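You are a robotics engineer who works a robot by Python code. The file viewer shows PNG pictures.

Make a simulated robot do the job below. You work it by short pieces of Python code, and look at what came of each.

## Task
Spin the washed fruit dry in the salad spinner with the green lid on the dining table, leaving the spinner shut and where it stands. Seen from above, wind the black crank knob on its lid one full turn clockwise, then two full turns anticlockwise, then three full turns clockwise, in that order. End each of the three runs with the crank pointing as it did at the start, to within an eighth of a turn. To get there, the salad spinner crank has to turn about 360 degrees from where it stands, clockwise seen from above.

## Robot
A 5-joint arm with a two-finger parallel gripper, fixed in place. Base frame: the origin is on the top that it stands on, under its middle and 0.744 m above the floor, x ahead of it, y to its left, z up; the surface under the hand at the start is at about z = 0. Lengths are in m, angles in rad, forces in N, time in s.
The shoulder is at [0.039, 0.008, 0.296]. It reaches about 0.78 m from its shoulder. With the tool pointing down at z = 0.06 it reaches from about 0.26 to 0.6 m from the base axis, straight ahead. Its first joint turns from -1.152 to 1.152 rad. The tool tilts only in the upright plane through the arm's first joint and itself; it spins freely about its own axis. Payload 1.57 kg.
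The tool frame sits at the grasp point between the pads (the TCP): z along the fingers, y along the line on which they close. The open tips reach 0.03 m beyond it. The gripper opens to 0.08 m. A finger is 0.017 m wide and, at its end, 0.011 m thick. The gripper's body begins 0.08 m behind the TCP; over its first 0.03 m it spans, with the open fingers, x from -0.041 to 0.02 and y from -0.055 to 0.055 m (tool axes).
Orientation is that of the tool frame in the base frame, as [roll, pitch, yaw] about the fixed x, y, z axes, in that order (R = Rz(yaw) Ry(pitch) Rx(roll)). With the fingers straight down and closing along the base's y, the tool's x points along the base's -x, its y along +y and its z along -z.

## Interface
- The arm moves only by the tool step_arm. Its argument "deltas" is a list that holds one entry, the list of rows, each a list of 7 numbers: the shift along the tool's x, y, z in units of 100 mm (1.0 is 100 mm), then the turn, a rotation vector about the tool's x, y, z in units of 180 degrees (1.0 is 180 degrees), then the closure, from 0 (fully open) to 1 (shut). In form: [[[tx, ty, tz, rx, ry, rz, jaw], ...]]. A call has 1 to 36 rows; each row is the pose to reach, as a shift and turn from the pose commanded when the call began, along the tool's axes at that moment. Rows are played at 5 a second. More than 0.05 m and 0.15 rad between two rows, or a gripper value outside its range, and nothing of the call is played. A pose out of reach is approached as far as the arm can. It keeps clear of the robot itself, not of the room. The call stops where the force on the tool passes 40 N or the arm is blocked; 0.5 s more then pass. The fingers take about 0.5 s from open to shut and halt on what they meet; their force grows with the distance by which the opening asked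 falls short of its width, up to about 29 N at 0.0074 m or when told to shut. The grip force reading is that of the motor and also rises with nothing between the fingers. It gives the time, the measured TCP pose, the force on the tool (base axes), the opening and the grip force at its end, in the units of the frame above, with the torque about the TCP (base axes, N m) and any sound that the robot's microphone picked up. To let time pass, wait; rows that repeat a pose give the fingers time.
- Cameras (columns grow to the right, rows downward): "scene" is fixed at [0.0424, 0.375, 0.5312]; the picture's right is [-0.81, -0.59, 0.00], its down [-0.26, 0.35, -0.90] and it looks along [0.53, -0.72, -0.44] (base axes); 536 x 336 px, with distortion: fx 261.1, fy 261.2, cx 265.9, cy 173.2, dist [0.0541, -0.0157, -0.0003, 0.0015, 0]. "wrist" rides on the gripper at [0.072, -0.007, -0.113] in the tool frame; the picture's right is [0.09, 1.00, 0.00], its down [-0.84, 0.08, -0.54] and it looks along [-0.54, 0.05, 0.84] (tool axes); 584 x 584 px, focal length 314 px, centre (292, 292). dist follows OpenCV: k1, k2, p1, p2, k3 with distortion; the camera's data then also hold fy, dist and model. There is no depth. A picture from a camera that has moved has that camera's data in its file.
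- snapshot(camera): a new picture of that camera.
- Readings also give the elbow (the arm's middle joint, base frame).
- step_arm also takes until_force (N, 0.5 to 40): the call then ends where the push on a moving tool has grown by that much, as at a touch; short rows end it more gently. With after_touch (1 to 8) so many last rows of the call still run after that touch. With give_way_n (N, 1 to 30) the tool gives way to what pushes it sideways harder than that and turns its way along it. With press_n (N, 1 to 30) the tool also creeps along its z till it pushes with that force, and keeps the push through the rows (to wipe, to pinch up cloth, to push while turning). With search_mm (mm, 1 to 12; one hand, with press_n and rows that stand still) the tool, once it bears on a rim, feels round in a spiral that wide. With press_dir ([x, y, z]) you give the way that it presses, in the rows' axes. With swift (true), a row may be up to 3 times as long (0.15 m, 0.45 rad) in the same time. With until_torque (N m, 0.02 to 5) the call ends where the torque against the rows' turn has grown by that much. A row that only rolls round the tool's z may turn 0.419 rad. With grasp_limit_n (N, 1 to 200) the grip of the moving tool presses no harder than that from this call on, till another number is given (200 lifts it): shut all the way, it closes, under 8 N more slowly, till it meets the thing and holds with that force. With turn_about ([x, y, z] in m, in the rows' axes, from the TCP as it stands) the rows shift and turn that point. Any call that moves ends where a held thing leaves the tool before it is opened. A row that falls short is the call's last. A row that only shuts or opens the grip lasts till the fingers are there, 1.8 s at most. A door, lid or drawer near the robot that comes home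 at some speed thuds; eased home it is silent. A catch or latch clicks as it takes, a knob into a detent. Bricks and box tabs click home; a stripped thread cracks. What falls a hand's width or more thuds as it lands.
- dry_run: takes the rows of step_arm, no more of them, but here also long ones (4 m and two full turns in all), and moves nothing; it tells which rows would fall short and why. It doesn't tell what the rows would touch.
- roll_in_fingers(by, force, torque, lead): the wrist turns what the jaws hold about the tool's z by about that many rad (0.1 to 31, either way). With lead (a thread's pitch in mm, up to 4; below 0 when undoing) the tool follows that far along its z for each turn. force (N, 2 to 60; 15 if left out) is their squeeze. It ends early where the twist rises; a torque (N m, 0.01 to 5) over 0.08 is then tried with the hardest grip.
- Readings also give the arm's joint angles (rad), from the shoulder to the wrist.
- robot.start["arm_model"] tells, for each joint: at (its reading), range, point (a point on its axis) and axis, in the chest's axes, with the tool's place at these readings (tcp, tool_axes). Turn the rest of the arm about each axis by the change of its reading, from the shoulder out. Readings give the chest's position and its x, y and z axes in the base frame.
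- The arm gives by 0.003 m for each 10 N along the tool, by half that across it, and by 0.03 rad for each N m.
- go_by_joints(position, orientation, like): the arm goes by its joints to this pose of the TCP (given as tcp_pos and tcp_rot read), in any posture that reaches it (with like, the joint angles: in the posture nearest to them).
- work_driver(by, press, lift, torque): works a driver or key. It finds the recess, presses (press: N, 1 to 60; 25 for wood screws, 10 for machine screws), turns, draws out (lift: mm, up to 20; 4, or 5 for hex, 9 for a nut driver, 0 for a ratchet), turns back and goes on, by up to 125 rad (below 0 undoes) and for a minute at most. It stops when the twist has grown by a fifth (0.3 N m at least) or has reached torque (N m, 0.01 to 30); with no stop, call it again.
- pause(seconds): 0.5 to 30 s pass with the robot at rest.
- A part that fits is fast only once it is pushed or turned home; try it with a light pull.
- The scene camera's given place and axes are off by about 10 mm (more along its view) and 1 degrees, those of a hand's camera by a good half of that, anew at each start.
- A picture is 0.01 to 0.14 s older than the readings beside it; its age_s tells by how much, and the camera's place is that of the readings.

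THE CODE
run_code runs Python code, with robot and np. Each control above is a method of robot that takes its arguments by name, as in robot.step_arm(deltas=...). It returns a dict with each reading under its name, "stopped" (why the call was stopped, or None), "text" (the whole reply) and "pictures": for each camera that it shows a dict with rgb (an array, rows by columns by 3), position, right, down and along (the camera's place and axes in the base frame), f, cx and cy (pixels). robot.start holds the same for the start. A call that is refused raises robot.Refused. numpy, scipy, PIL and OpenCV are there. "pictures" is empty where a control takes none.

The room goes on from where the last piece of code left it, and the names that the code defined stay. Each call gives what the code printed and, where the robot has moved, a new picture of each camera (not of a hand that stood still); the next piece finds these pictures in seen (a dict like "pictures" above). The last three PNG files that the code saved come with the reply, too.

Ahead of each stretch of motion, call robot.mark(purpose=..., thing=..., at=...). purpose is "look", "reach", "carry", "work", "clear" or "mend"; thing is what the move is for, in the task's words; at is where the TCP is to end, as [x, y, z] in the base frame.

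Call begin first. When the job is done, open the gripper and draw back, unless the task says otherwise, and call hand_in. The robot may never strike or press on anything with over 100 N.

Request:
begin()

```text
The code runs in /workdir/runs/start0.
time_s: 0.0
tcp_pos: [0.3817, 0.0833, 0.3512]
tcp_rot: [-3.142, 0.001, -3.141]
force: [-0.4, 0.3, 0.2]
torque: [0.02, -0.01, -0.02]
grip_width: 0.0796
finger_force: 0.0
joint angles: [-0.211, 0.093, 0.0, 1.503, 0.0, 1.546, 0.213]
elbow: [0.0861, 0.0148, 0.5522]
chest position: [0.0003, 0.0003, 0.2959]
chest axes: [[1.0, -0.0004, 0.0], [0.0004, 1.0, 0.0], [0.0, 0.0, 1.0]]
at 0 s; pictures: scene, wrist
```

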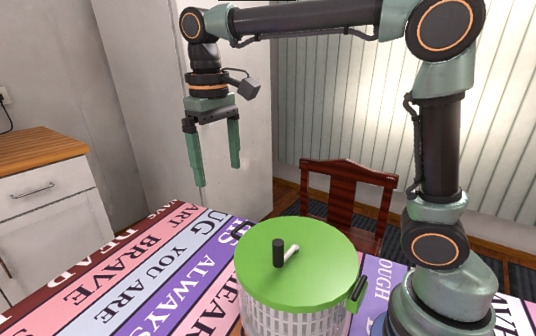

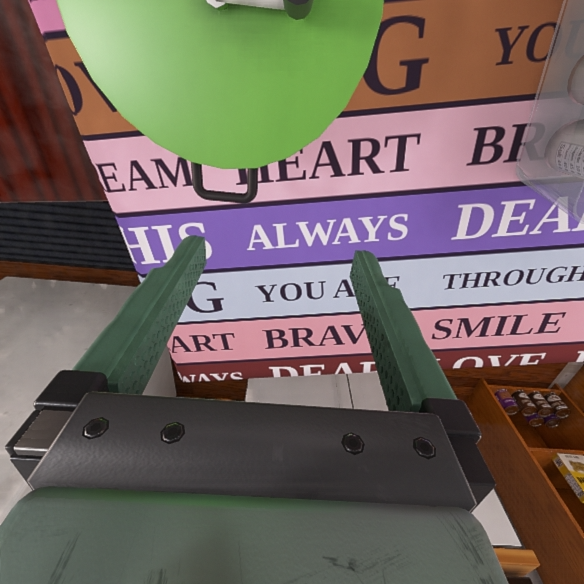

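```python
from PIL import Image
s=robot.start
for k,v in s.items():
    if k!='pictures': print(k, v)
for c,p in s['pictures'].items():
    print(c,{k:(v if k!='rgb' else v.shape) for k,v in p.items()})
im=Image.fromarray(s['pictures']['scene']['rgb'])
im.crop((210,190,400,336)).resize((190*6,146*6),Image.BICUBIC).save('a.png')
im=Image.fromarray(s['pictures']['wrist']['rgb'])
im.crop((40,0,400,220)).resize((360*3,220*3),Image.BICUBIC).save('b.png')
```

```text
stopped None
text time_s: 0.0
tcp_pos: [0.3817, 0.0833, 0.3512]
tcp_rot: [-3.142, 0.001, -3.141]
force: [-0.4, 0.3, 0.2]
torque: [0.02, -0.01, -0.02]
grip_width: 0.0796
finger_force: 0.0
joint angles: [-0.211, 0.093, 0.0, 1.503, 0.0, 1.546, 0.213]
elbow: [0.0861, 0.0148, 0.5522]
chest position: [0.0003, 0.0003, 0.2959]
chest axes: [[1.0, -0.0004, 0.0], [0.0004, 1.0, 0.0], [0.0, 0.0, 1.0]]
time_s 0.0
tcp_pos [0.3817, 0.0833, 0.3512]
tcp_rot [-3.142, 0.001, -3.141]
force [-0.4, 0.3, 0.2]
torque [0.02, -0.01, -0.02]
grip_width 0.0796
finger_force 0.0
joint angles [-0.211, 0.093, 0.0, 1.503, 0.0, 1.546, 0.213]
elbow [0.0861, 0.0148, 0.5522]
chest position [0.0003, 0.0003, 0.2959]
chest axes [[1.0, -0.0004, 0.0], [0.0004, 1.0, 0.0], [0.0, 0.0, 1.0]]
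arm_model {'at': [-0.21188, 0.0925, 0.0, 1.50343, 0.0, 1.54584, 0.21223], 'range': [[-1.11701, 1.11701], [-1.46608, 2.05949], [0.0, 0.0], [0.03491, 2.56563], [0.0, 0.0], [-1.8675, 2.16421], [-3.00197, 3.00197]], 'point': [[0.0, 0.0, -0.106], [0.0391, 0.0084, 0.0], [0.0461, 0.0099, 0.077], [0.0856, 0.0184, 0.2543], [0.1807, 0.0389, 0.2757], [0.3817, 0.0821, 0.2706], [0.3817, 0.0821, 0.2106]], 'axis': [[0.0, 0.0, -1.0], [-0.2103, 0.9776, 0.0], [0.0, 0.0, 0.0], [-0.2103, 0.9776, 0.0], [0.0, 0.0, 0.0], [-0.2103, 0.9776, 0.0], [-0.0001, 0.0, -1.0]], 'slides': [False, False, False, False, False, False, False], 'tcp': [0.3817, 0.0821, 0.0556], 'tool_axes': [[-1.0, 0.0004, 0.0001], [0.0004, 1.0, 0.0], [-0.0001, 0.0, -1.0]]}
scene {'position': array([0.0424, 0.375 , 0.5312]), 'right': array([-0.8067, -0.591 ,  0.    ]), 'down': array([-0.2601,  0.355 , -0.898 ]), 'along': array([ 0.5307, -0.7244, -0.4401]), 'f': 261.1, 'cx': 265.9, 'cy': 173.2, 'fy': 261.2, 'dist': array([ 0.0541, -0.0157, -0.0003,  0.0015,  0.    ]), 'model': 'radial', 'age_s': 0.033, 'rgb': (336, 536, 3)}
wrist {'position': array([0.3096, 0.0761, 0.463 ]), 'right': array([-9.040e-02,  9.959e-01, -3.000e-04]), 'down': array([0.8365, 0.0761, 0.5426]), 'along': array([ 0.5404,  0.0489, -0.84  ]), 'f': 313.7, 'cx': 292.0, 'cy': 292.0, 'age_s': 0.041, 'rgb': (584, 584, 3)}
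at 0 s; pictures: a.png, b.png
```

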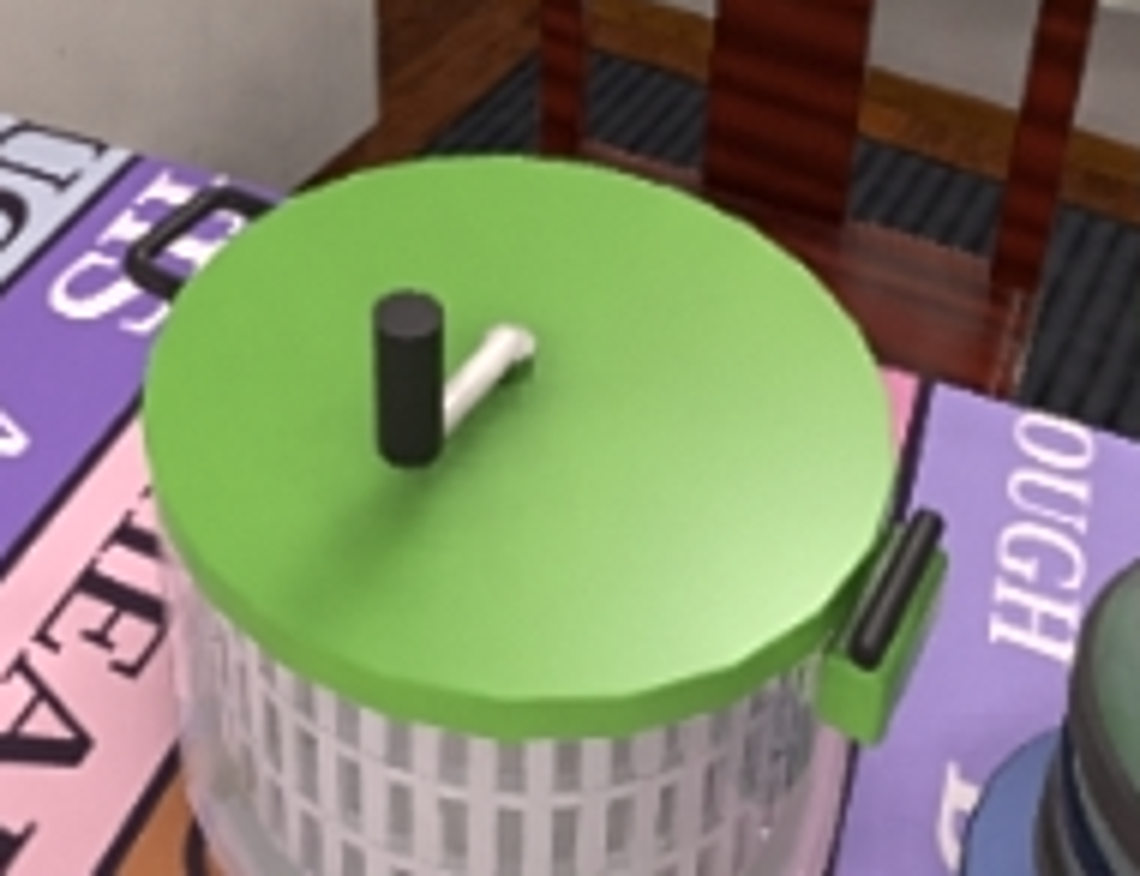

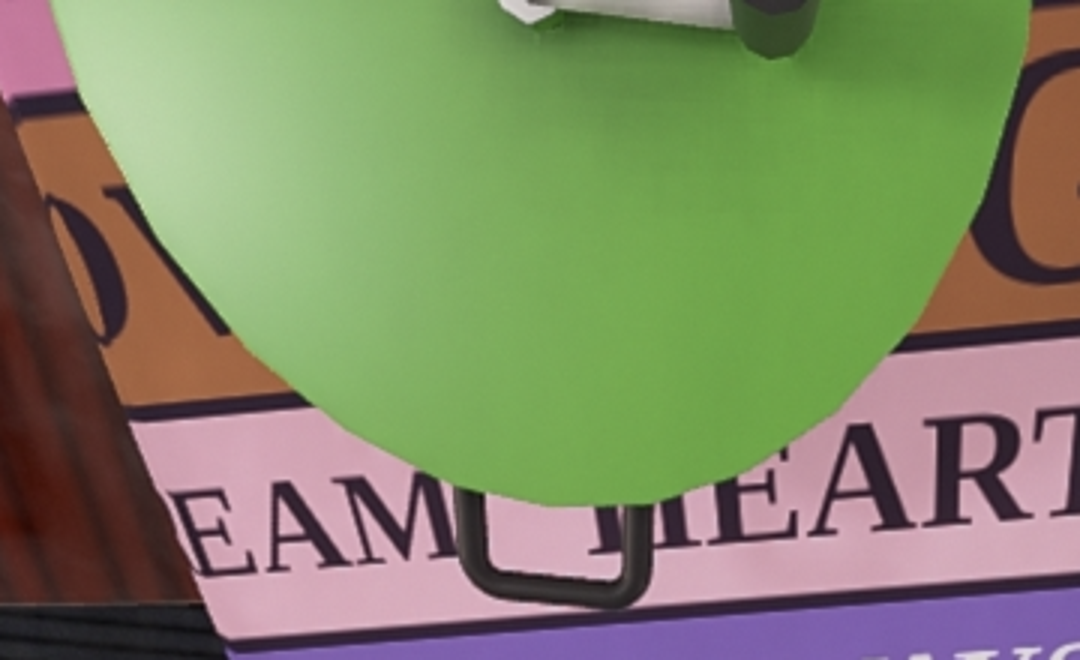

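```python
import cv2
from scipy.spatial.transform import Rotation as R
from scipy.optimize import least_squares
def ray(p,u,v):
    if 'dist' in p:
        K=np.array([[p['f'],0,p['cx']],[0,p['fy'],p['cy']],[0,0,1]])
        x,y=cv2.undistortPoints(np.array([[[u,v]]],float),K,np.array(p['dist']))[0,0]
    else:
        x,y=(u-p['cx'])/p['f'],(v-p['cy'])/p['f']
    d=np.array(p['along'])+x*np.array(p['right'])+y*np.array(p['down'])
    return np.array(p['position']),d/np.linalg.norm(d)
def proj(p,P):
    P=np.atleast_2d(P)-p['position']
    Q=np.c_[P@p['right'],P@p['down'],P@p['along']]
    K=np.array([[p['f'],0,p['cx']],[0,p.get('fy',p['f']),p['cy']],[0,0,1]])
    return cv2.projectPoints(Q,np.zeros(3),np.zeros(3),K,np.array(p.get('dist',np.zeros(5)),float))[0][:,0]
def tri(rs):
    A=np.zeros((3,3));b=np.zeros(3)
    for o,d in rs:
        M=np.eye(3)-np.outer(d,d);A+=M;b+=M@o
    X=np.linalg.solve(A,b)
    return X,[np.linalg.norm(np.cross(X-o,d)) for o,d in rs]
def onz(p,u,v,z):
    o,d=ray(p,u,v);return o+d*(z-o[2])/d[2]
S0=s['pictures']['scene'];W0=s['pictures']['wrist']
sc=lambda x,y:(210+x/6-.5,190+y/6-.5)
wc=lambda x,y:(40+x/3-.5,y/3-.5)
print('hub',tri([ray(S0,*sc(514,340)),ray(W0,*wc(528,0))]))
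print('knob bottom',tri([ray(S0,*sc(411,443)),ray(W0,*wc(773,25))]))
print('knob top',tri([ray(S0,*sc(409,313)),ray(W0,*wc(775,-30))]))
def green_contour(p):
    rgb=p['rgb'].astype(int)
    m=((rgb[...,1]-rgb[...,2]>22)&(rgb[...,1]-rgb[...,0]>12)&(rgb[...,1]>120)).astype(np.uint8)
    n,l,st,_=cv2.connectedComponentsWithStats(m)
    k=1+np.argmax(st[1:,4])
    c=max(cv2.findContours((l==k).astype(np.uint8),cv2.RETR_EXTERNAL,cv2.CHAIN_APPROX_NONE)[0],key=len)[:,0]
    return c
cw=green_contour(W0);cw=cw[cw[:,1]>3]
cs=np.array([sc(*q) for q in [(143,400),(170,305),(235,235),(330,180),(480,153),(620,168),(760,228),(850,310),(890,400),(893,490),(845,590),(760,655),(650,692),(520,700),(400,675),(280,615),(190,530)]])
def circ(P):
    A=np.c_[2*P[:,0],2*P[:,1],np.ones(len(P))];x=np.linalg.lstsq(A,(P[:,:2]**2).sum(1),rcond=None)[0]
    r=np.sqrt(x[2]+x[0]**2+x[1]**2);return x[:2].round(4),round(r,4),np.std(np.linalg.norm(P[:,:2]-x[:2],axis=1)).round(4)
for z in [.14,.16,.18,.19,.2,.21,.22]:
    print(z,circ(np.array([onz(W0,*q,z) for q in cw[::5]])),circ(np.array([onz(S0,*q,z) for q in cs])))
```

```text
hub (array([0.25073225, 0.00742794, 0.15439776]), [np.float64(0.011624132433241558), np.float64(0.011624132433241471)])
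knob bottom (array([0.25135511, 0.06862071, 0.15803282]), [np.float64(0.01041109227637263), np.float64(0.010411092276372656)])
knob top (array([0.25220998, 0.06877201, 0.20947706]), [np.float64(0.009679912015532862), np.float64(0.009679912015532846)])
0.14 (array([0.2928, 0.0156]), np.float64(0.0975), np.float64(0.0277)) (array([ 0.2444, -0.0055]), np.float64(0.1288), np.float64(0.0014))
0.16 (array([0.2938, 0.0194]), np.float64(0.0915), np.float64(0.026)) (array([0.2341, 0.0139]), np.float64(0.1222), np.float64(0.0013))
0.18 (array([0.2948, 0.0231]), np.float64(0.0854), np.float64(0.0242)) (array([0.2237, 0.0334]), np.float64(0.1157), np.float64(0.0012))
0.19 (array([0.2954, 0.025 ]), np.float64(0.0824), np.float64(0.0234)) (array([0.2186, 0.0431]), np.float64(0.1124), np.float64(0.0012))
0.2 (array([0.2959, 0.0269]), np.float64(0.0794), np.float64(0.0225)) (array([0.2134, 0.0528]), np.float64(0.1091), np.float64(0.0012))
0.21 (array([0.2964, 0.0287]), np.float64(0.0764), np.float64(0.0217)) (array([0.2083, 0.0626]), np.float64(0.1058), np.float64(0.0011))
0.22 (array([0.2969, 0.0306]), np.float64(0.0734), np.float64(0.0208)) (array([0.2031, 0.0723]), np.float64(0.1025), np.float64(0.0011))
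at 0 s; pictures: none, as the robot has not moved
```

```python
def green_contour(p):
    rgb=cv2.GaussianBlur(p['rgb'],(3,3),0).astype(int)
    m=((rgb[...,1]-rgb[...,2]>8)&(rgb[...,1]-rgb[...,0]>8)&(rgb[...,1]>115)).astype(np.uint8)
    m=cv2.morphologyEx(m,cv2.MORPH_OPEN,np.ones((3,3)))
    n,l,st,_=cv2.connectedComponentsWithStats(m)
    k=1+np.argmax(st[1:,4])
    c=max(cv2.findContours((l==k).astype(np.uint8),cv2.RETR_EXTERNAL,cv2.CHAIN_APPROX_NONE)[0],key=len)[:,0]
    return c
cw=green_contour(W0);cw=cw[(cw[:,1]>3)&~((cw[:,1]<80)&(cw[:,0]>150)&(cw[:,0]<335))]
for z in [.12,.13,.14,.15,.16,.18]:
    print(z,circ(np.array([onz(W0,*q,z) for q in cw[::5]])),circ(np.array([onz(S0,*q,z) for q in cs])))
tcp=np.array(s['tcp_pos'])
tips=np.array([tcp+[0,y,-.03] for y in (-.0455,.0455)])
print(proj(S0,tips),proj(W0,tips))
im=cv2.resize(S0['rgb'][60:210,150:290],None,fx=6,fy=6,interpolation=cv2.INTER_CUBIC)
for q in proj(S0,tips): cv2.circle(im,(int((q[0]+.5-150)*6),int((q[1]+.5-60)*6)),4,(255,0,0),-1)
Image.fromarray(im).save('a.png')
im=cv2.resize(W0['rgb'],None,fx=2,fy=2,interpolation=cv2.INTER_CUBIC)
for q in list(proj(W0,tips))+list(cw[::10]): cv2.circle(im,(int(q[0]*2+1),int(q[1]*2+1)),3,(255,0,0),-1)
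Image.fromarray(im).save('b.png')
```

```text
0.12 (array([0.2509, 0.0115]), np.float64(0.1328), np.float64(0.0005)) (array([ 0.2547, -0.025 ]), np.float64(0.1354), np.float64(0.0015))
0.13 (array([0.2526, 0.0134]), np.float64(0.1289), np.float64(0.0005)) (array([ 0.2496, -0.0153]), np.float64(0.1321), np.float64(0.0014))
0.14 (array([0.2543, 0.0153]), np.float64(0.125), np.float64(0.0005)) (array([ 0.2444, -0.0055]), np.float64(0.1288), np.float64(0.0014))
0.15 (array([0.256 , 0.0172]), np.float64(0.1212), np.float64(0.0005)) (array([0.2392, 0.0042]), np.float64(0.1255), np.float64(0.0013))
0.16 (array([0.2577, 0.019 ]), np.float64(0.1173), np.float64(0.0005)) (array([0.2341, 0.0139]), np.float64(0.1222), np.float64(0.0013))
0.18 (array([0.2612, 0.0228]), np.float64(0.1095), np.float64(0.0004)) (array([0.2237, 0.0334]), np.float64(0.1157), np.float64(0.0012))
[[228.27314031 163.39581085]
 [191.4241989  180.70894885]] [[202.39324729 252.75051971]
 [381.83964663 267.36012328]]
at 0 s; pictures: a.png, b.png
```

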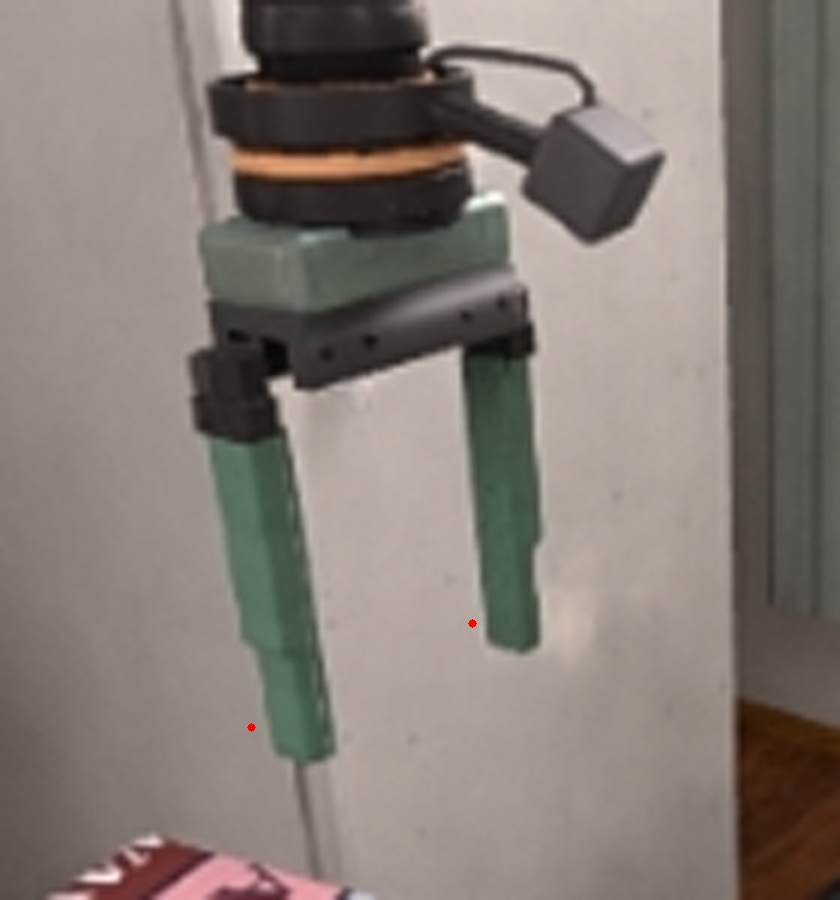

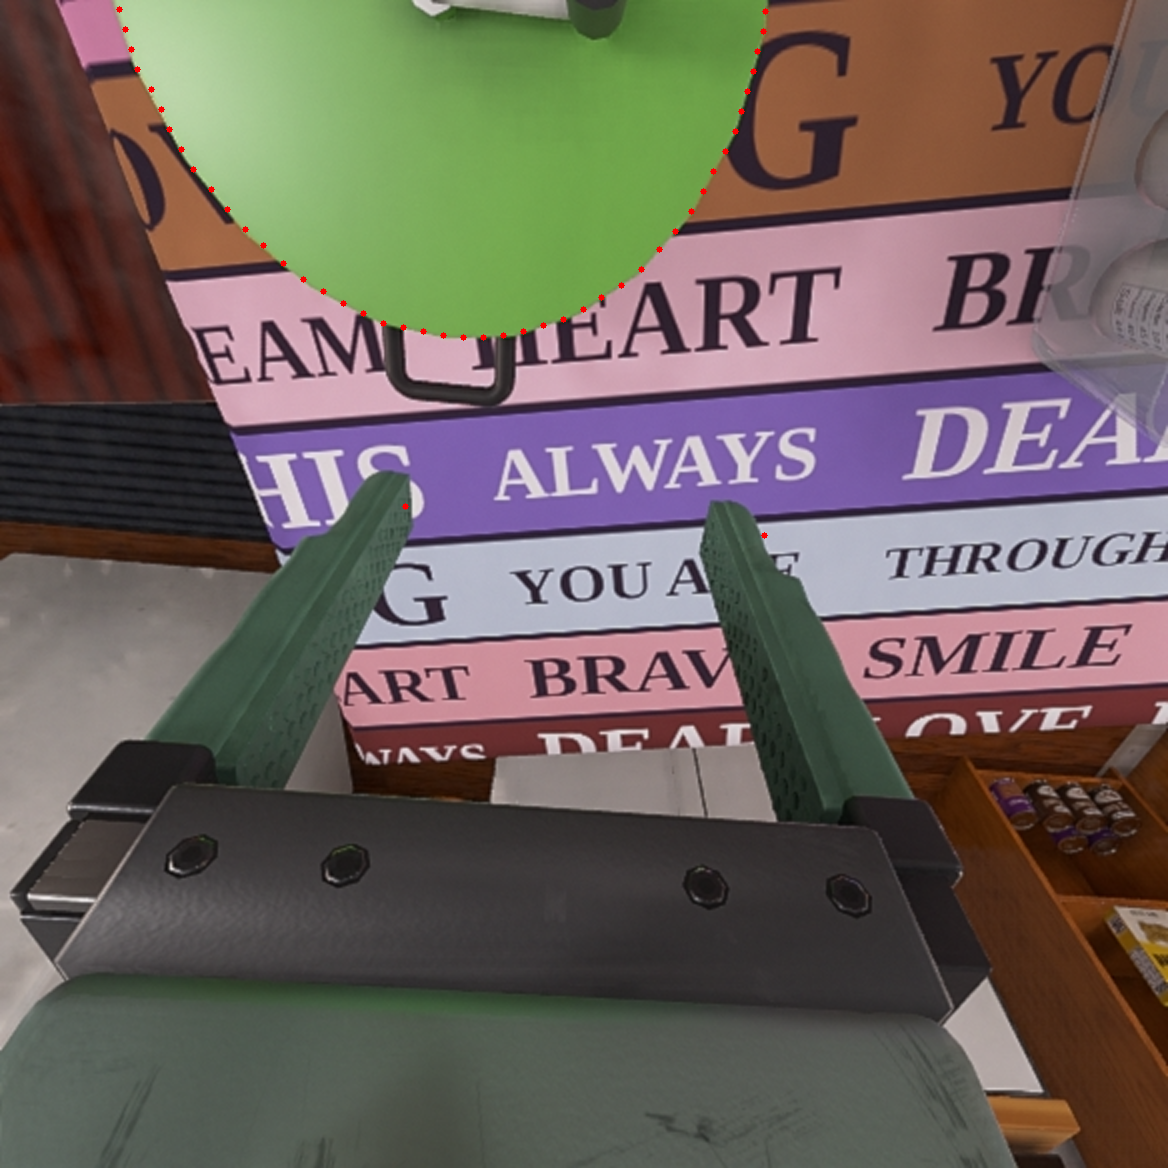

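```python
def Rtool(yaw=0.,tilt=0.,az=0.):
    # yaw: turn about base z from start attitude; tilt>0: fingers point inward (toward the base)
    R0=np.diag([-1.,1,-1])
    return R.from_rotvec(tilt*np.array([-np.sin(az),np.cos(az),0])).as_matrix()@R.from_euler('z',yaw).as_matrix()@R0
cmdP=np.array(s['tcp_pos']);cmdR=Rtool()
def rows_for(poses,P0=None,R0=None):
    P0=cmdP if P0 is None else P0;R0=cmdR if R0 is None else R0
    out=[]
    for P,Rm,j in poses:
        out.append([*(R0.T@(np.array(P)-P0)/0.1),*(R.from_matrix(R0.T@Rm).as_rotvec()/np.pi),j])
    return [[[float(x) for x in r] for r in out]]
C=np.array([0.255,0.02]);r=0.06
for yaw in [0,0.8,-0.8,1.57,-1.57]:
    poses=[([C[0],C[1]+r,0.28],Rtool(yaw),0)]
    for a in np.linspace(np.pi/2,np.pi/2-2*np.pi,25):
        poses.append(([C[0]+r*np.cos(a),C[1]+r*np.sin(a),0.215],Rtool(yaw),0.7))
    try:
        d=robot.dry_run(deltas=rows_for(poses));print(yaw,d['text'])
    except Exception as e: print(yaw,e)
```

```text
0 would fall short: row 19, 20 (row 19: joint 3 at its end (1 is at the shoulder); short by 0.007 m and 0.0 rad; another posture of the arm reaches the last pose)
0.8 would fall short: row 19, 20 (row 19: joint 3 at its end (1 is at the shoulder); short by 0.007 m and 0.0 rad; another posture of the arm reaches the last pose)
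-0.8 would fall short: row 19, 20 (row 19: joint 3 at its end (1 is at the shoulder); short by 0.007 m and 0.0 rad; another posture of the arm reaches the last pose)
1.57 would fall short: row 19, 20 (row 19: joint 3 at its end (1 is at the shoulder); short by 0.007 m and 0.0 rad; another posture of the arm reaches the last pose)
-1.57 would fall short: row 19, 20 (row 19: joint 3 at its end (1 is at the shoulder); short by 0.007 m and 0.0 rad; another posture of the arm reaches the last pose)
at 0 s; pictures: scene, wrist
```

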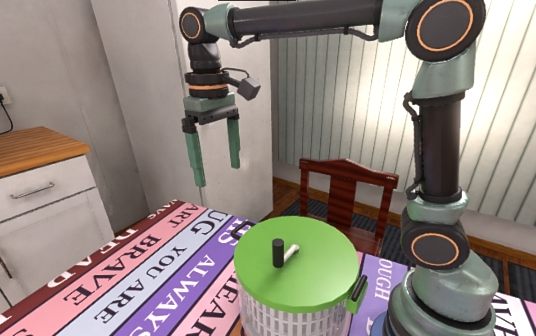

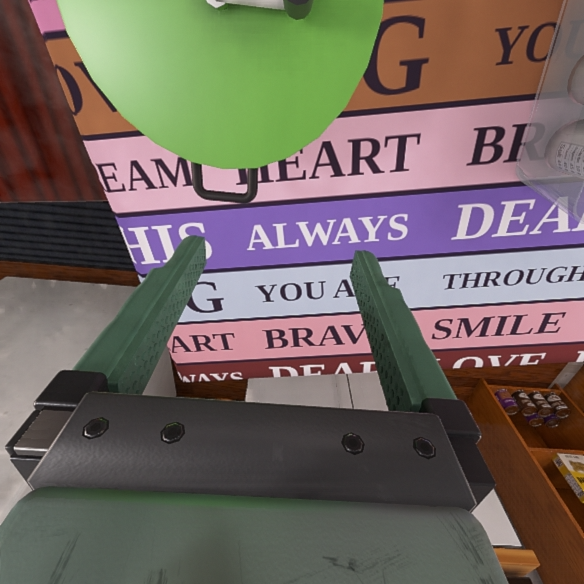

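```python
def Rarm(P,tilt):
    az=np.arctan2(P[1],P[0]);return Rtool(az,tilt,az)
for tilt in [0.05,0.08,0.1]:
  for z in (0.2,0.215):
    poses=[]
    for a in np.linspace(np.pi/2,np.pi/2-2*np.pi,25):
        P=[C[0]-.003+r*np.cos(a),C[1]+r*np.sin(a),z]
        poses.append((P,Rarm(P,tilt),0.7))
    print(tilt,z,robot.dry_run(deltas=rows_for(poses))['text'])
def adj(p,x):
    q=dict(p);M=np.c_[p['right'],p['down'],p['along']]
    q['position']=np.array(p['position'])+M@x[:3]
    M2=M@R.from_rotvec(x[3:6]).as_matrix()
    q['right'],q['down'],q['along']=M2.T
    return q
tipS=np.array([[150+513/6-.5,60+647/6-.5],[150+305/6-.5,60+754/6-.5]])
# inner corners of tips in wrist picture
tipWP=np.array([tcp+[x,y,-.03] for y in (-.0398,.0398) for x in (-.0075,.0075)])
tipW=np.array([[408,475],[411,520],[710,502],[701,547]])/2-.5
def res0(x):
    S=adj(S0,x[:6]);W=adj(W0,x[6:12])
    cx,cy,zl,Rl,kx,ky,zb,zt,zh=x[12:]
    o=[x[:3]/[.007,.007,.012],x[3:6]/.012,x[6:9]/.004,x[9:12]/.007]
    o.append((proj(S,tips)-tipS).ravel()/.7)
    o.append((proj(W,tipWP)-tipW).ravel()/1.5)
    o.append([(np.linalg.norm(onz(W,*q,zl)[:2]-[cx,cy])-Rl)/.001 for q in cw[::20]])
    o.append([(np.linalg.norm(onz(S,*q,zl)[:2]-[cx,cy])-Rl)/.002 for q in cs])
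    o.append((proj(S,[[kx,ky,zb],[kx,ky,zt],[cx,cy,zh]])-[sc(411,443),sc(409,313),sc(514,340)]).ravel()/.7)
    o.append((proj(W,[[kx,ky,zb],[cx,cy,zh]])-[wc(773,25),wc(528,-3)]).ravel()/2)
    return np.concatenate(o)
f0=least_squares(res0,np.r_[np.zeros(12),.255,.02,.16,.12,.255,.075,.17,.22,.175],x_scale=.01)
print(f0.cost,f0.x.round(4))
```

```text
0.05 0.2 would fall short: row 18, 19, 20 (row 18: joint 3 at its end (1 is at the shoulder); short by 0.017 m and 0.07 rad; another posture of the arm reaches the last pose)
0.05 0.215 every row is in reach
0.08 0.2 every row is in reach
0.08 0.215 every row is in reach
0.1 0.2 every row is in reach
0.1 0.215 every row is in reach
24.954379394825594 [-0.0119 -0.0061  0.0116 -0.0029 -0.0099  0.0232  0.0073  0.0038 -0.0107
  0.0014  0.0019 -0.0054  0.2544  0.0243  0.1656  0.119   0.2569  0.081
  0.1776  0.2272  0.1754]
at 0 s; pictures: scene, wrist
```

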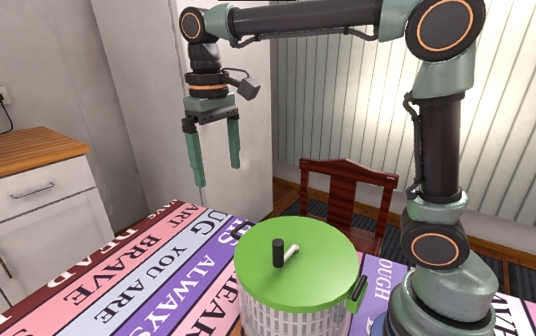

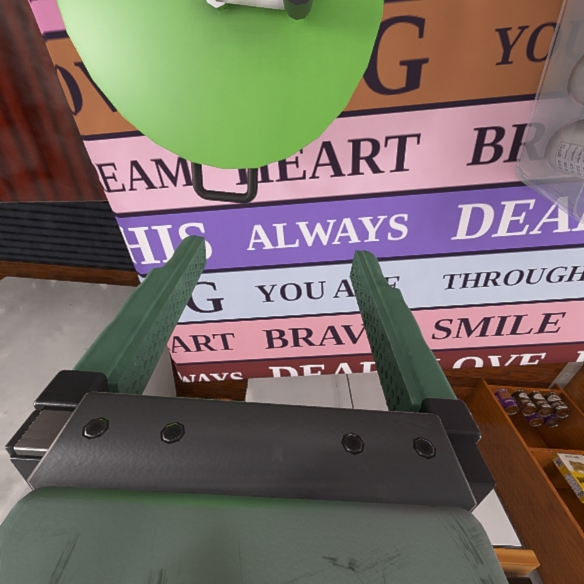

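```python
from scipy.spatial.transform import Slerp
log=[]
def play(poses,**kw):
    global cmdP,cmdR
    o=robot.step_arm(deltas=rows_for(poses),**kw)
    if o['stopped'] is None:
        cmdP=np.array(poses[-1][0],float);cmdR=poses[-1][1]
    else:
        cmdP=np.array(o['tcp_pos']);cmdR=R.from_euler('xyz',o['tcp_rot']).as_matrix()
    log.append(o);print(o['text'].split('elbow')[0],'| stopped:',o['stopped'],'| cmd',cmdP.round(4), o['text'].split('chest axes')[-1].split('\n',1)[1:] )
    return o
def line(P1,R1,j0,j1,n):
    sl=Slerp([0,1],R.from_matrix([cmdR,R1]));out=[]
    for t in np.arange(1,n+1)/n:
        u=t*t*(3-2*t);out.append((cmdP+(np.array(P1)-cmdP)*u,sl(u).as_matrix(),j0+(j1-j0)*u))
    return out
TILT=0.06
P=np.array([0.260,0.082,0.288])
robot.mark(purpose='reach',thing='black crank knob',at=[0.257,0.081,0.222])
o=play(line(P,Rarm(P,TILT),0,0.25,8))
```

```text
time_s: 2.1
tcp_pos: [0.2587, 0.0815, 0.2896]
tcp_rot: [-3.14, -0.062, -2.837]
force: [-0.7, -1.0, -0.2]
torque: [-0.01, -0.01, -0.01]
grip_width: 0.06
finger_force: 0.0
joint angles: [-0.3, -0.305, 0.0, 2.107, 0.0, 1.403, -0.005]
 | stopped: None | cmd [0.26  0.082 0.288] []
at 2 s; pictures: scene, wrist
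```

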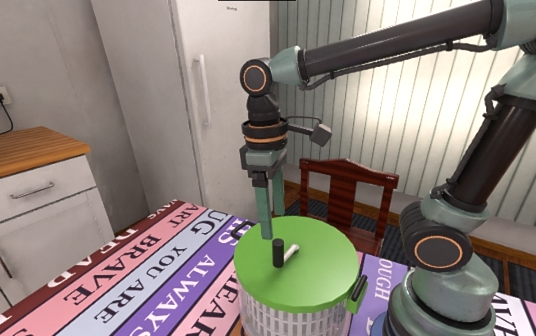

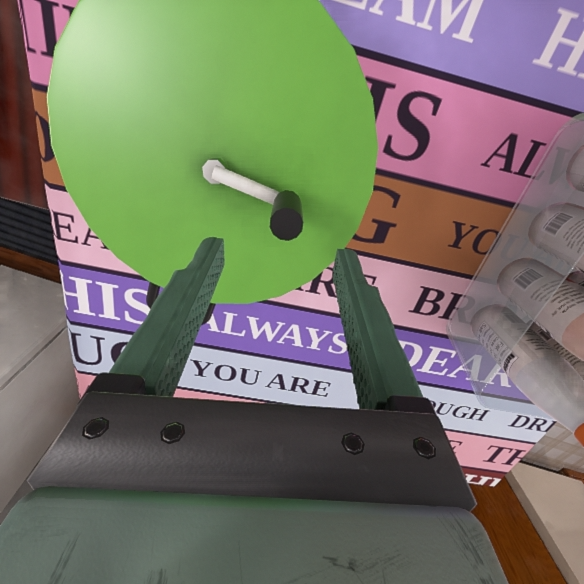

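```python
S1=seen['scene'];W1=seen['wrist'];o1=o
def zoom(p,x0,y0,x1,y1,k,name,pts=()):
    im=cv2.resize(p['rgb'][y0:y1,x0:x1],None,fx=k,fy=k,interpolation=cv2.INTER_CUBIC)
    for q in pts: cv2.circle(im,(int((q[0]+.5-x0)*k),int((q[1]+.5-y0)*k)),2,(255,0,0),-1)
    Image.fromarray(im).save(name)
zoom(W1,185,140,375,290,6,'a.png')
zoom(S1,235,180,325,280,10,'b.png')
zoom(W0,190,0,330,40,8,'c.png')
```

```text
at 2 s; pictures: a.png, b.png, c.png
```

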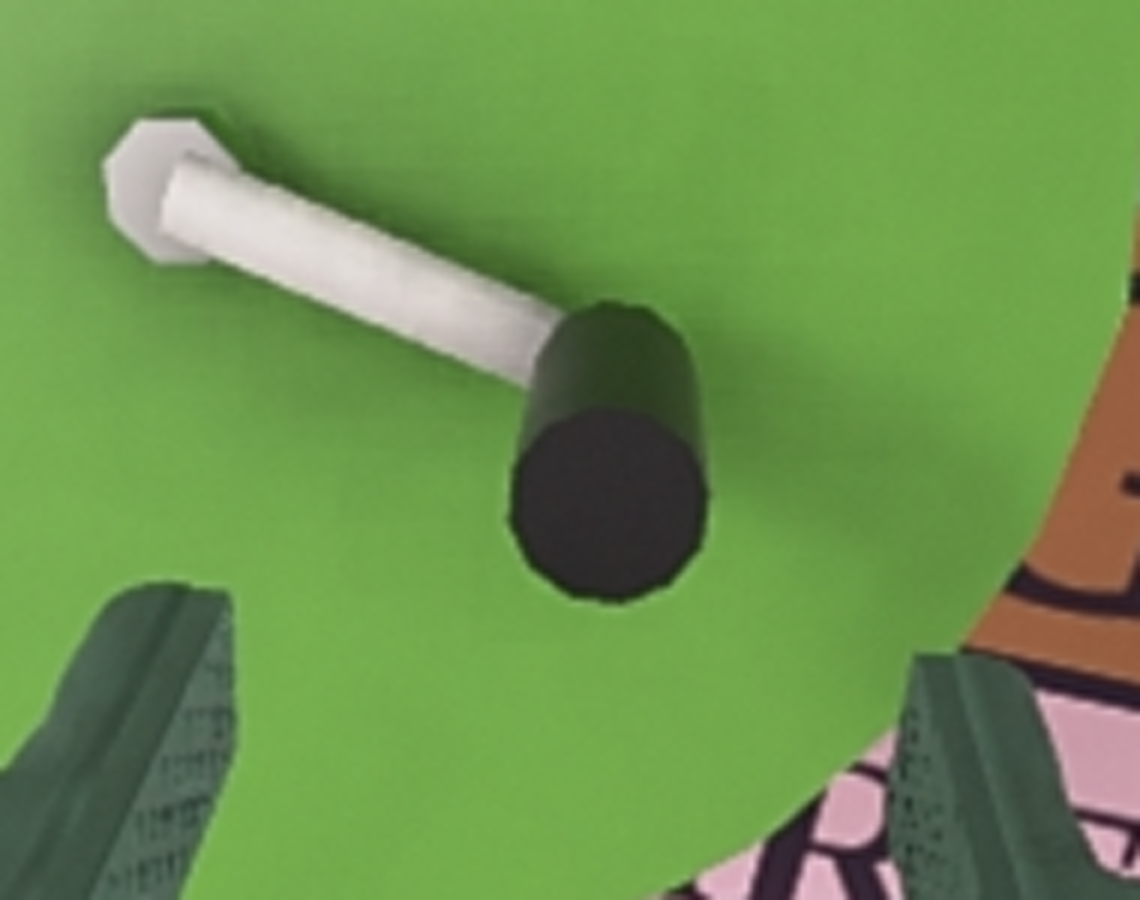

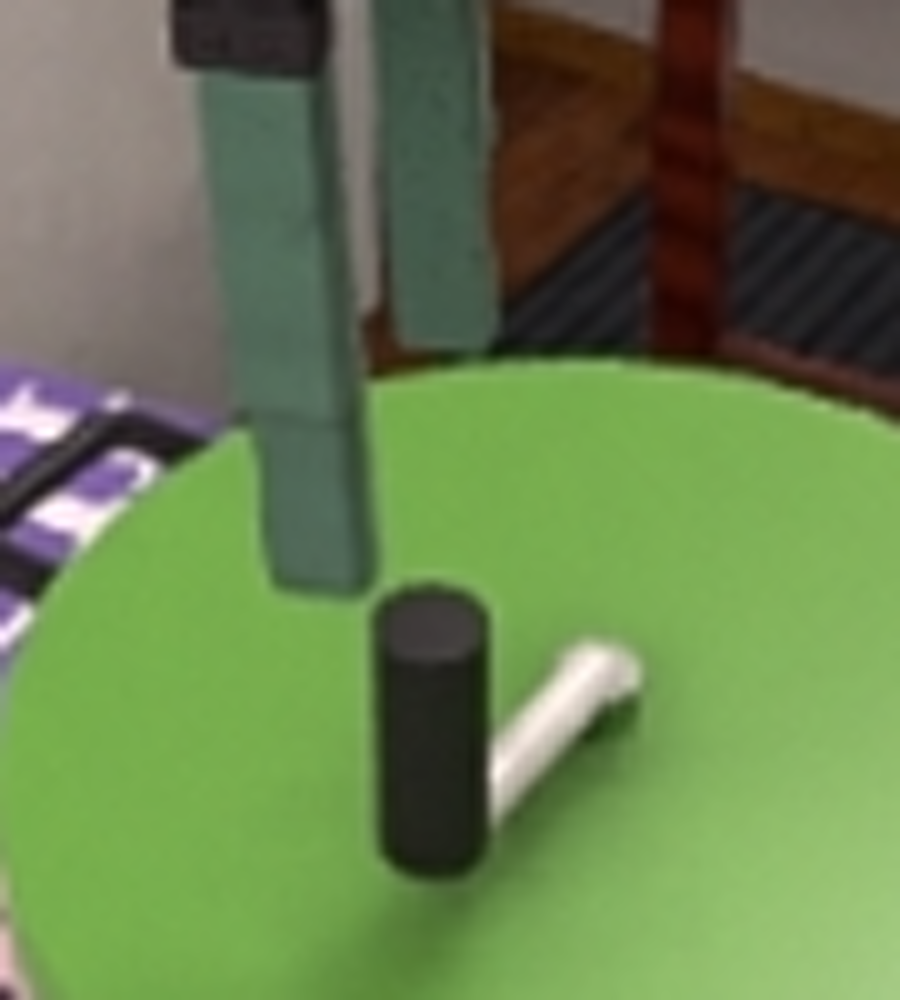

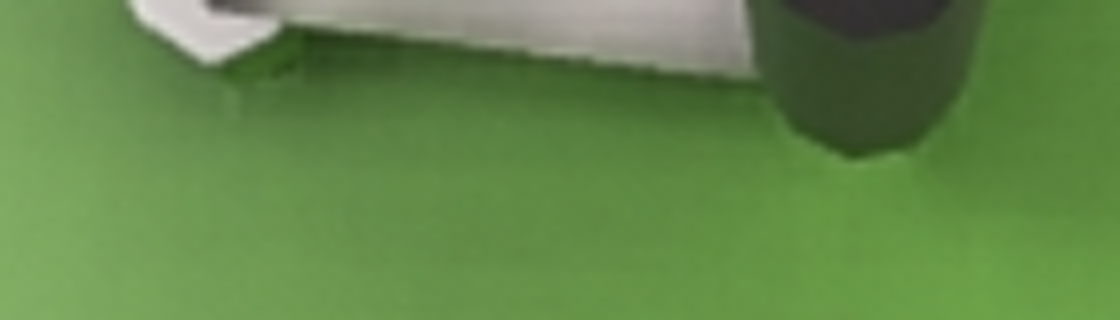

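```python
z1=lambda x,y:(185+x/6-.5,140+y/6-.5)
z2=lambda x,y:(235+x/10-.5,180+y/10-.5)
z3=lambda x,y:(190+x/8-.5,y/8-.5)
def T(o): return np.array(o['tcp_pos']),R.from_euler('xyz',o['tcp_rot']).as_matrix()
p1,R1=T(o1)
cw1=green_contour(W1)
cw1=cw1[(cw1[:,1]>3)&(((cw1[:,0]<135)&(cw1[:,1]<270))|((cw1[:,0]>355)&(cw1[:,1]<235))|((cw1[:,0]>315)&(cw1[:,1]<100))|((cw1[:,0]>222)&(cw1[:,0]<325)&(cw1[:,1]>268)))]
# table matches
def rect(p,z=0,k=1500):
    xs,ys=np.meshgrid(np.arange(.1,.65,1/k),np.arange(-.25,.4,1/k),indexing='ij')
    uv=proj(p,np.c_[xs.ravel(),ys.ravel(),np.full(xs.size,z)]).reshape(*xs.shape,2).astype(np.float32)
    return cv2.remap(p['rgb'],uv[...,0],uv[...,1],cv2.INTER_CUBIC)
def matches(pa,pb,k=1500):
    A=rect(pa);B=rect(pb);sf=cv2.SIFT_create()
    ka,da=sf.detectAndCompute(cv2.cvtColor(A,cv2.COLOR_RGB2GRAY),None);kb,db=sf.detectAndCompute(cv2.cvtColor(B,cv2.COLOR_RGB2GRAY),None)
    m=[a for a,b in cv2.BFMatcher().knnMatch(da,db,k=2) if a.distance<.75*b.distance]
    a=np.array([ka[i.queryIdx].pt for i in m]);b=np.array([kb[i.trainIdx].pt for i in m])
    g=np.linalg.norm(a-b,axis=1)<40;a,b=a[g],b[g]
    H,inl=cv2.findHomography(a,b,cv2.RANSAC,2.);g=inl[:,0]>0;a,b=a[g],b[g]
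    f=lambda q:np.c_[.1+q[:,1]/k,-.25+q[:,0]/k,np.zeros(len(q))]
    return proj(pa,f(a)),proj(pb,f(b))
mA,mB=matches(W0,W1);print(len(mA))
Sa=adj(S0,f0.x[:6])
mS,mW=matches(Sa,W0);print(len(mS))
tips1=np.array([p1+R1@[0,y,.03] for y in (-.030,.040)])
tipS1=np.array([z2(447,352),z2(315,594)])
tipWP1=np.array([p1+R1@[x,y,.03] for y in (-.03,.03) for x in (.0075,-.0075)])
tipW1=np.array([z1(230,592),z1(238,735),z1(915,655),z1(888,790)])
ktop=[z1(*q) for q in [(510,505),(710,500),(610,407),(610,604),(540,435),(680,435),(540,575),(680,574)]]
kbot=[z1(*q) for q in [(612,301),(660,313),(690,350),(565,316),(537,357)]]
ktop0=[z3(*q) for q in [(865,41),(810,27),(925,27)]]
kbot0=[z3(*q) for q in [(860,160),(800,133),(920,145),(962,95)]]
def res1(x,parts=False):
    S=adj(S0,x[:6]);W=adj(W0,x[6:12]);V=adj(adj(W1,x[6:12]),x[23:29])
    cx,cy,zl,Rl,kx,ky,zb,zt,zh,rk,z0=x[12:23]
    o=[x[:3]/[.007,.007,.012],x[3:6]/.012,x[6:9]/.004,x[9:12]/.007,x[23:26]/.0007,x[26:29]/.002,[z0/.002]]
    o.append((proj(S,tips)-tipS).ravel()/.7);o.append((proj(S,tips1)-tipS1).ravel()/.7)
    o.append((proj(W,tipWP)-tipW).ravel()/2);o.append((proj(adj(W1,x[6:12]),tipWP1)-tipW1).ravel()/2)
    cr=lambda p,pts,z,c,rr,sg:[(np.linalg.norm(onz(p,*q,z)[:2]-c)-rr)/sg for q in pts]
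    o+= [cr(W,cw[::20],zl,[cx,cy],Rl,.001),cr(V,cw1[::20],zl,[cx,cy],Rl,.001),cr(S,cs,zl,[cx,cy],Rl,.002)]
    o+= [cr(V,ktop,zt,[kx,ky],rk,.0004),cr(V,kbot,zb,[kx,ky],rk,.0005),cr(W,ktop0,zt,[kx,ky],rk,.0005),cr(W,kbot0,zb,[kx,ky],rk,.0005)]
    o.append((proj(S,[[kx,ky,zb],[kx,ky,zt],[cx,cy,zh]])-[z2(435,840),z2(431,624),z2(600,672)]).ravel()/.7)
    o.append((proj(V,[[cx,cy,zh]])-[z1(174,191)]).ravel()/.7)
    o.append(np.concatenate([(onz(W,*a,z0)-onz(V,*b,z0))[:2]/.001 for a,b in zip(mA[::2],mB[::2])]))
    o.append(np.concatenate([(onz(S,*a,z0)-onz(W,*b,z0))[:2]/.003 for a,b in zip(mS,mW)]))
    return o if parts else np.concatenate(o)
f1=least_squares(res1,np.r_[f0.x,.01,0,np.zeros(6)],x_scale=.01,loss='soft_l1')
print(f1.cost,f1.x[:12].round(4));print(dict(zip('cx,cy,zl,Rl,kx,ky,zb,zt,zh,rk,z0'.split(','),f1.x[12:23].round(4))),f1.x[23:].round(4))
print([round(float(np.sqrt(np.mean(np.square(q)))),2) for q in res1(f1.x,True)])
print(np.sqrt(np.diag(np.linalg.inv(f1.jac.T@f1.jac)))[12:23].round(4))
print('radius',np.linalg.norm(f1.x[12:14]-f1.x[16:18]))
```

```text
177
47
30.094553787042216 [-0.0042 -0.0059 -0.0041 -0.0037 -0.0174  0.0222  0.0077  0.0024 -0.0141
 -0.0043 -0.0002 -0.007 ]
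{'cx': np.float64(0.2505), 'cy': np.float64(0.0216), 'zl': np.float64(0.1581), 'Rl': np.float64(0.1233), 'kx': np.float64(0.2509), 'ky': np.float64(0.0811), 'zb': np.float64(0.1727), 'zt': np.float64(0.2242), 'zh': np.float64(0.1701), 'rk': np.float64(0.0107), 'z0': np.float64(0.0014)} [-0.0002 -0.      0.0005 -0.0006 -0.0004  0.0013]
[0.63, 1.37, 2.35, 0.68, 0.46, 0.42, 0.69, 1.04, 0.79, 0.93, 0.71, 0.55, 0.47, 0.52, 0.24, 0.26, 0.44, 0.3, 0.29, 0.4, 0.23, 0.18]
[0.001  0.0009 0.0014 0.0006 0.0009 0.0008 0.0017 0.0013 0.0021 0.0001
 0.0019]
radius 0.05956155356637876
at 2 s; pictures: none, as the robot has not moved
```

```python
C=np.array([0.2507,0.0216]);r=0.0595;ZG=0.220;TILT=0.06
poses=[]
for a in np.linspace(np.pi/2,np.pi/2-2*np.pi,33):
    P=[C[0]-.002+r*np.cos(a),C[1]+r*np.sin(a),ZG]
    poses.append((P,Rarm(P,TILT),0.7))
t=robot.dry_run(deltas=rows_for(poses))['text'];print(t)
if 'every row' in t:
    P=np.array([0.2515,0.0813,ZG])
    robot.mark(purpose='reach',thing='black crank knob',at=P.tolist())
    o=play(line(P,Rarm(P,TILT),0.25,0.55,6))
```

```text
every row is in reach
time_s: 3.7
tcp_pos: [0.2525, 0.0798, 0.2188]
tcp_rot: [-3.141, -0.065, -2.827]
force: [-0.4, -0.4, 0.2]
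torque: [-0.02, 0.02, 0.01]
grip_width: 0.0371
finger_force: 0.1
joint angles: [-0.307, -0.255, 0.0, 2.302, 0.0, 1.157, -0.007]
 | stopped: None | cmd [0.2515 0.0813 0.22  ] []
at 4 s; pictures: scene, wrist
```

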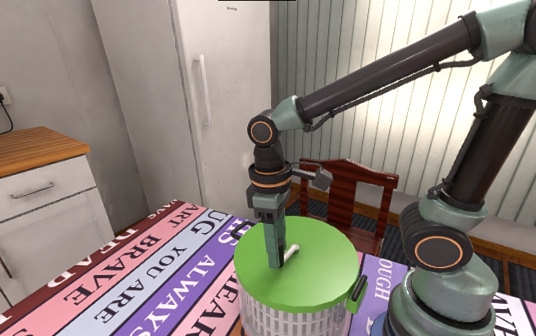

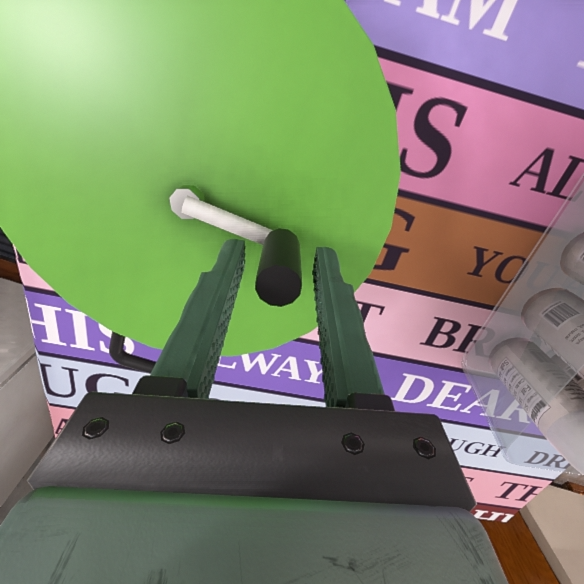

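```python
S2=seen['scene'];W2=seen['wrist'];o2=o;p2,R2=T(o2)
V=adj(W2,f1.x[6:12]);cx,cy,zl,Rl,kx,ky,zb,zt,zh,rk,z0=f1.x[12:23]
an=np.linspace(0,2*np.pi,16,endpoint=False)
ring=lambda x,y,z,rr:np.c_[x+rr*np.cos(an),y+rr*np.sin(an),np.full(16,z)]
w=o2['grip_width']/2
pts=np.r_[ring(kx,ky,zt,rk),ring(kx,ky,zb,rk),[[cx,cy,zh]],[p2+R2@[x,y,.03] for y in (-w,w) for x in (.0075,-.0075)],[p2]]
zoom(W2,160,175,350,325,6,'a.png',proj(V,pts))
zoom(S2,240,205,320,285,10,'b.png')
print(R2.T@(np.array([kx,ky,.207])-p2))
```

```text
[0.00037579 0.00178505 0.01184838]
at 4 s; pictures: a.png, b.png
```

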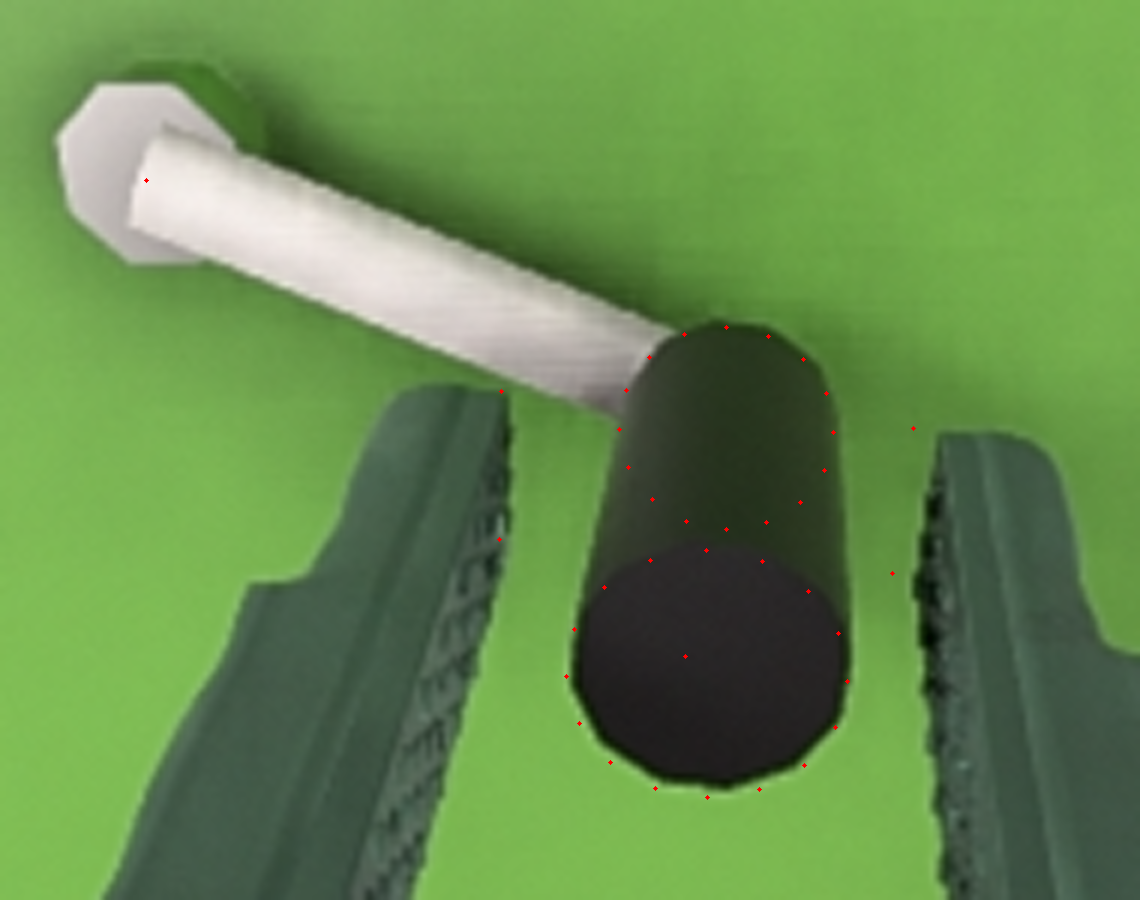

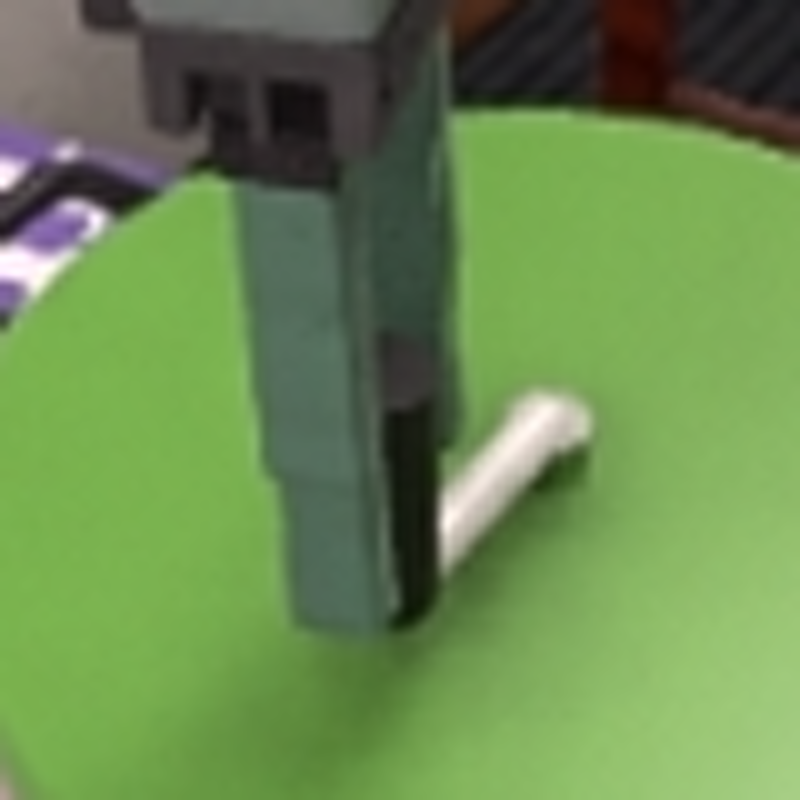

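```python
o=play([(cmdP,cmdR,1.0)],grasp_limit_n=15)
```

```text
time_s: 5.0
tcp_pos: [0.252, 0.0811, 0.2202]
tcp_rot: [-3.141, -0.06, -2.824]
force: [2.4, -2.5, 0.1]
mean force: [0.87, 0.77, 0.17]
torque: [-0.1, 0.05, 0.17]
grip_width: 0.0217
finger_force: 14.3
joint angles: [-0.309, -0.258, 0.0, 2.3, 0.0, 1.159, -0.009]
 | stopped: None | cmd [0.2515 0.0813 0.22  ] []
at 5 s; pictures: scene, wrist
```

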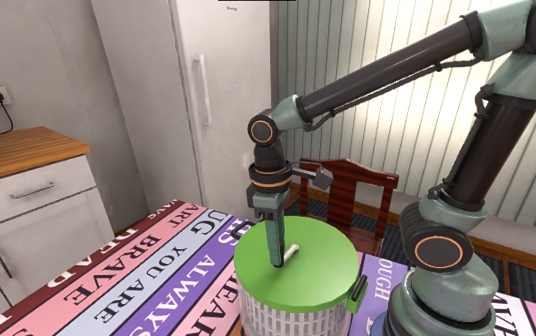

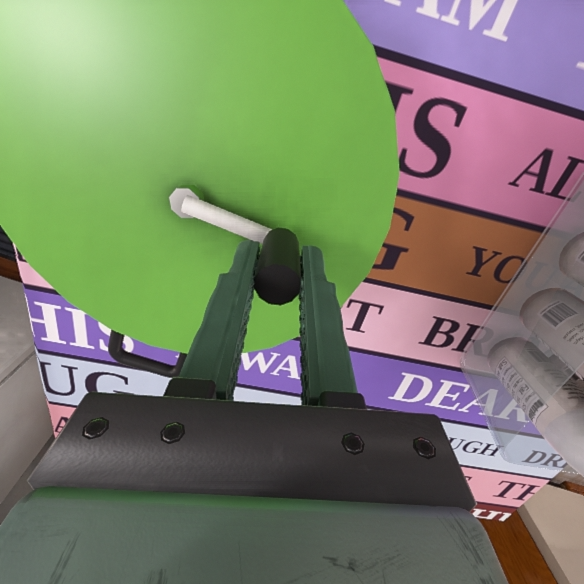

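```python
A0=np.arctan2(ky-cy,kx-cx);r=0.0596
C=cmdP[:2]-r*np.array([np.cos(A0),np.sin(A0)]);ang=0.  # degrees, + anticlockwise
def Pat(a):
    a=A0+np.radians(a);return np.array([C[0]+r*np.cos(a),C[1]+r*np.sin(a),ZG])
def arc(to,n,ein=True,eout=True,**kw):
    global ang
    w=np.ones(n)
    if ein: w[:2]=[.35,.7]
    if eout: w[-2:]=[.7,.35]
    As=ang+(to-ang)*np.cumsum(w)/w.sum()
    o=play([(Pat(a),Rarm(Pat(a),TILT),1.0) for a in As],**kw)
    if o['stopped'] is None: ang=to
    return o
robot.mark(purpose='work',thing='black crank knob: one full turn clockwise',at=Pat(-360).tolist())
o=arc(-90,11)
```

```text
time_s: 7.8
tcp_pos: [0.3118, 0.0206, 0.2203]
tcp_rot: [-3.142, -0.057, -3.075]
force: [3.7, 5.1, 0.3]
torque: [0.24, -0.12, -0.22]
grip_width: 0.0218
finger_force: 15.1
joint angles: [-0.065, -0.068, 0.0, 2.124, 0.0, 1.145, 0.0]
 | stopped: None | cmd [0.3107 0.0213 0.22  ] []
at 8 s; pictures: scene, wrist
```

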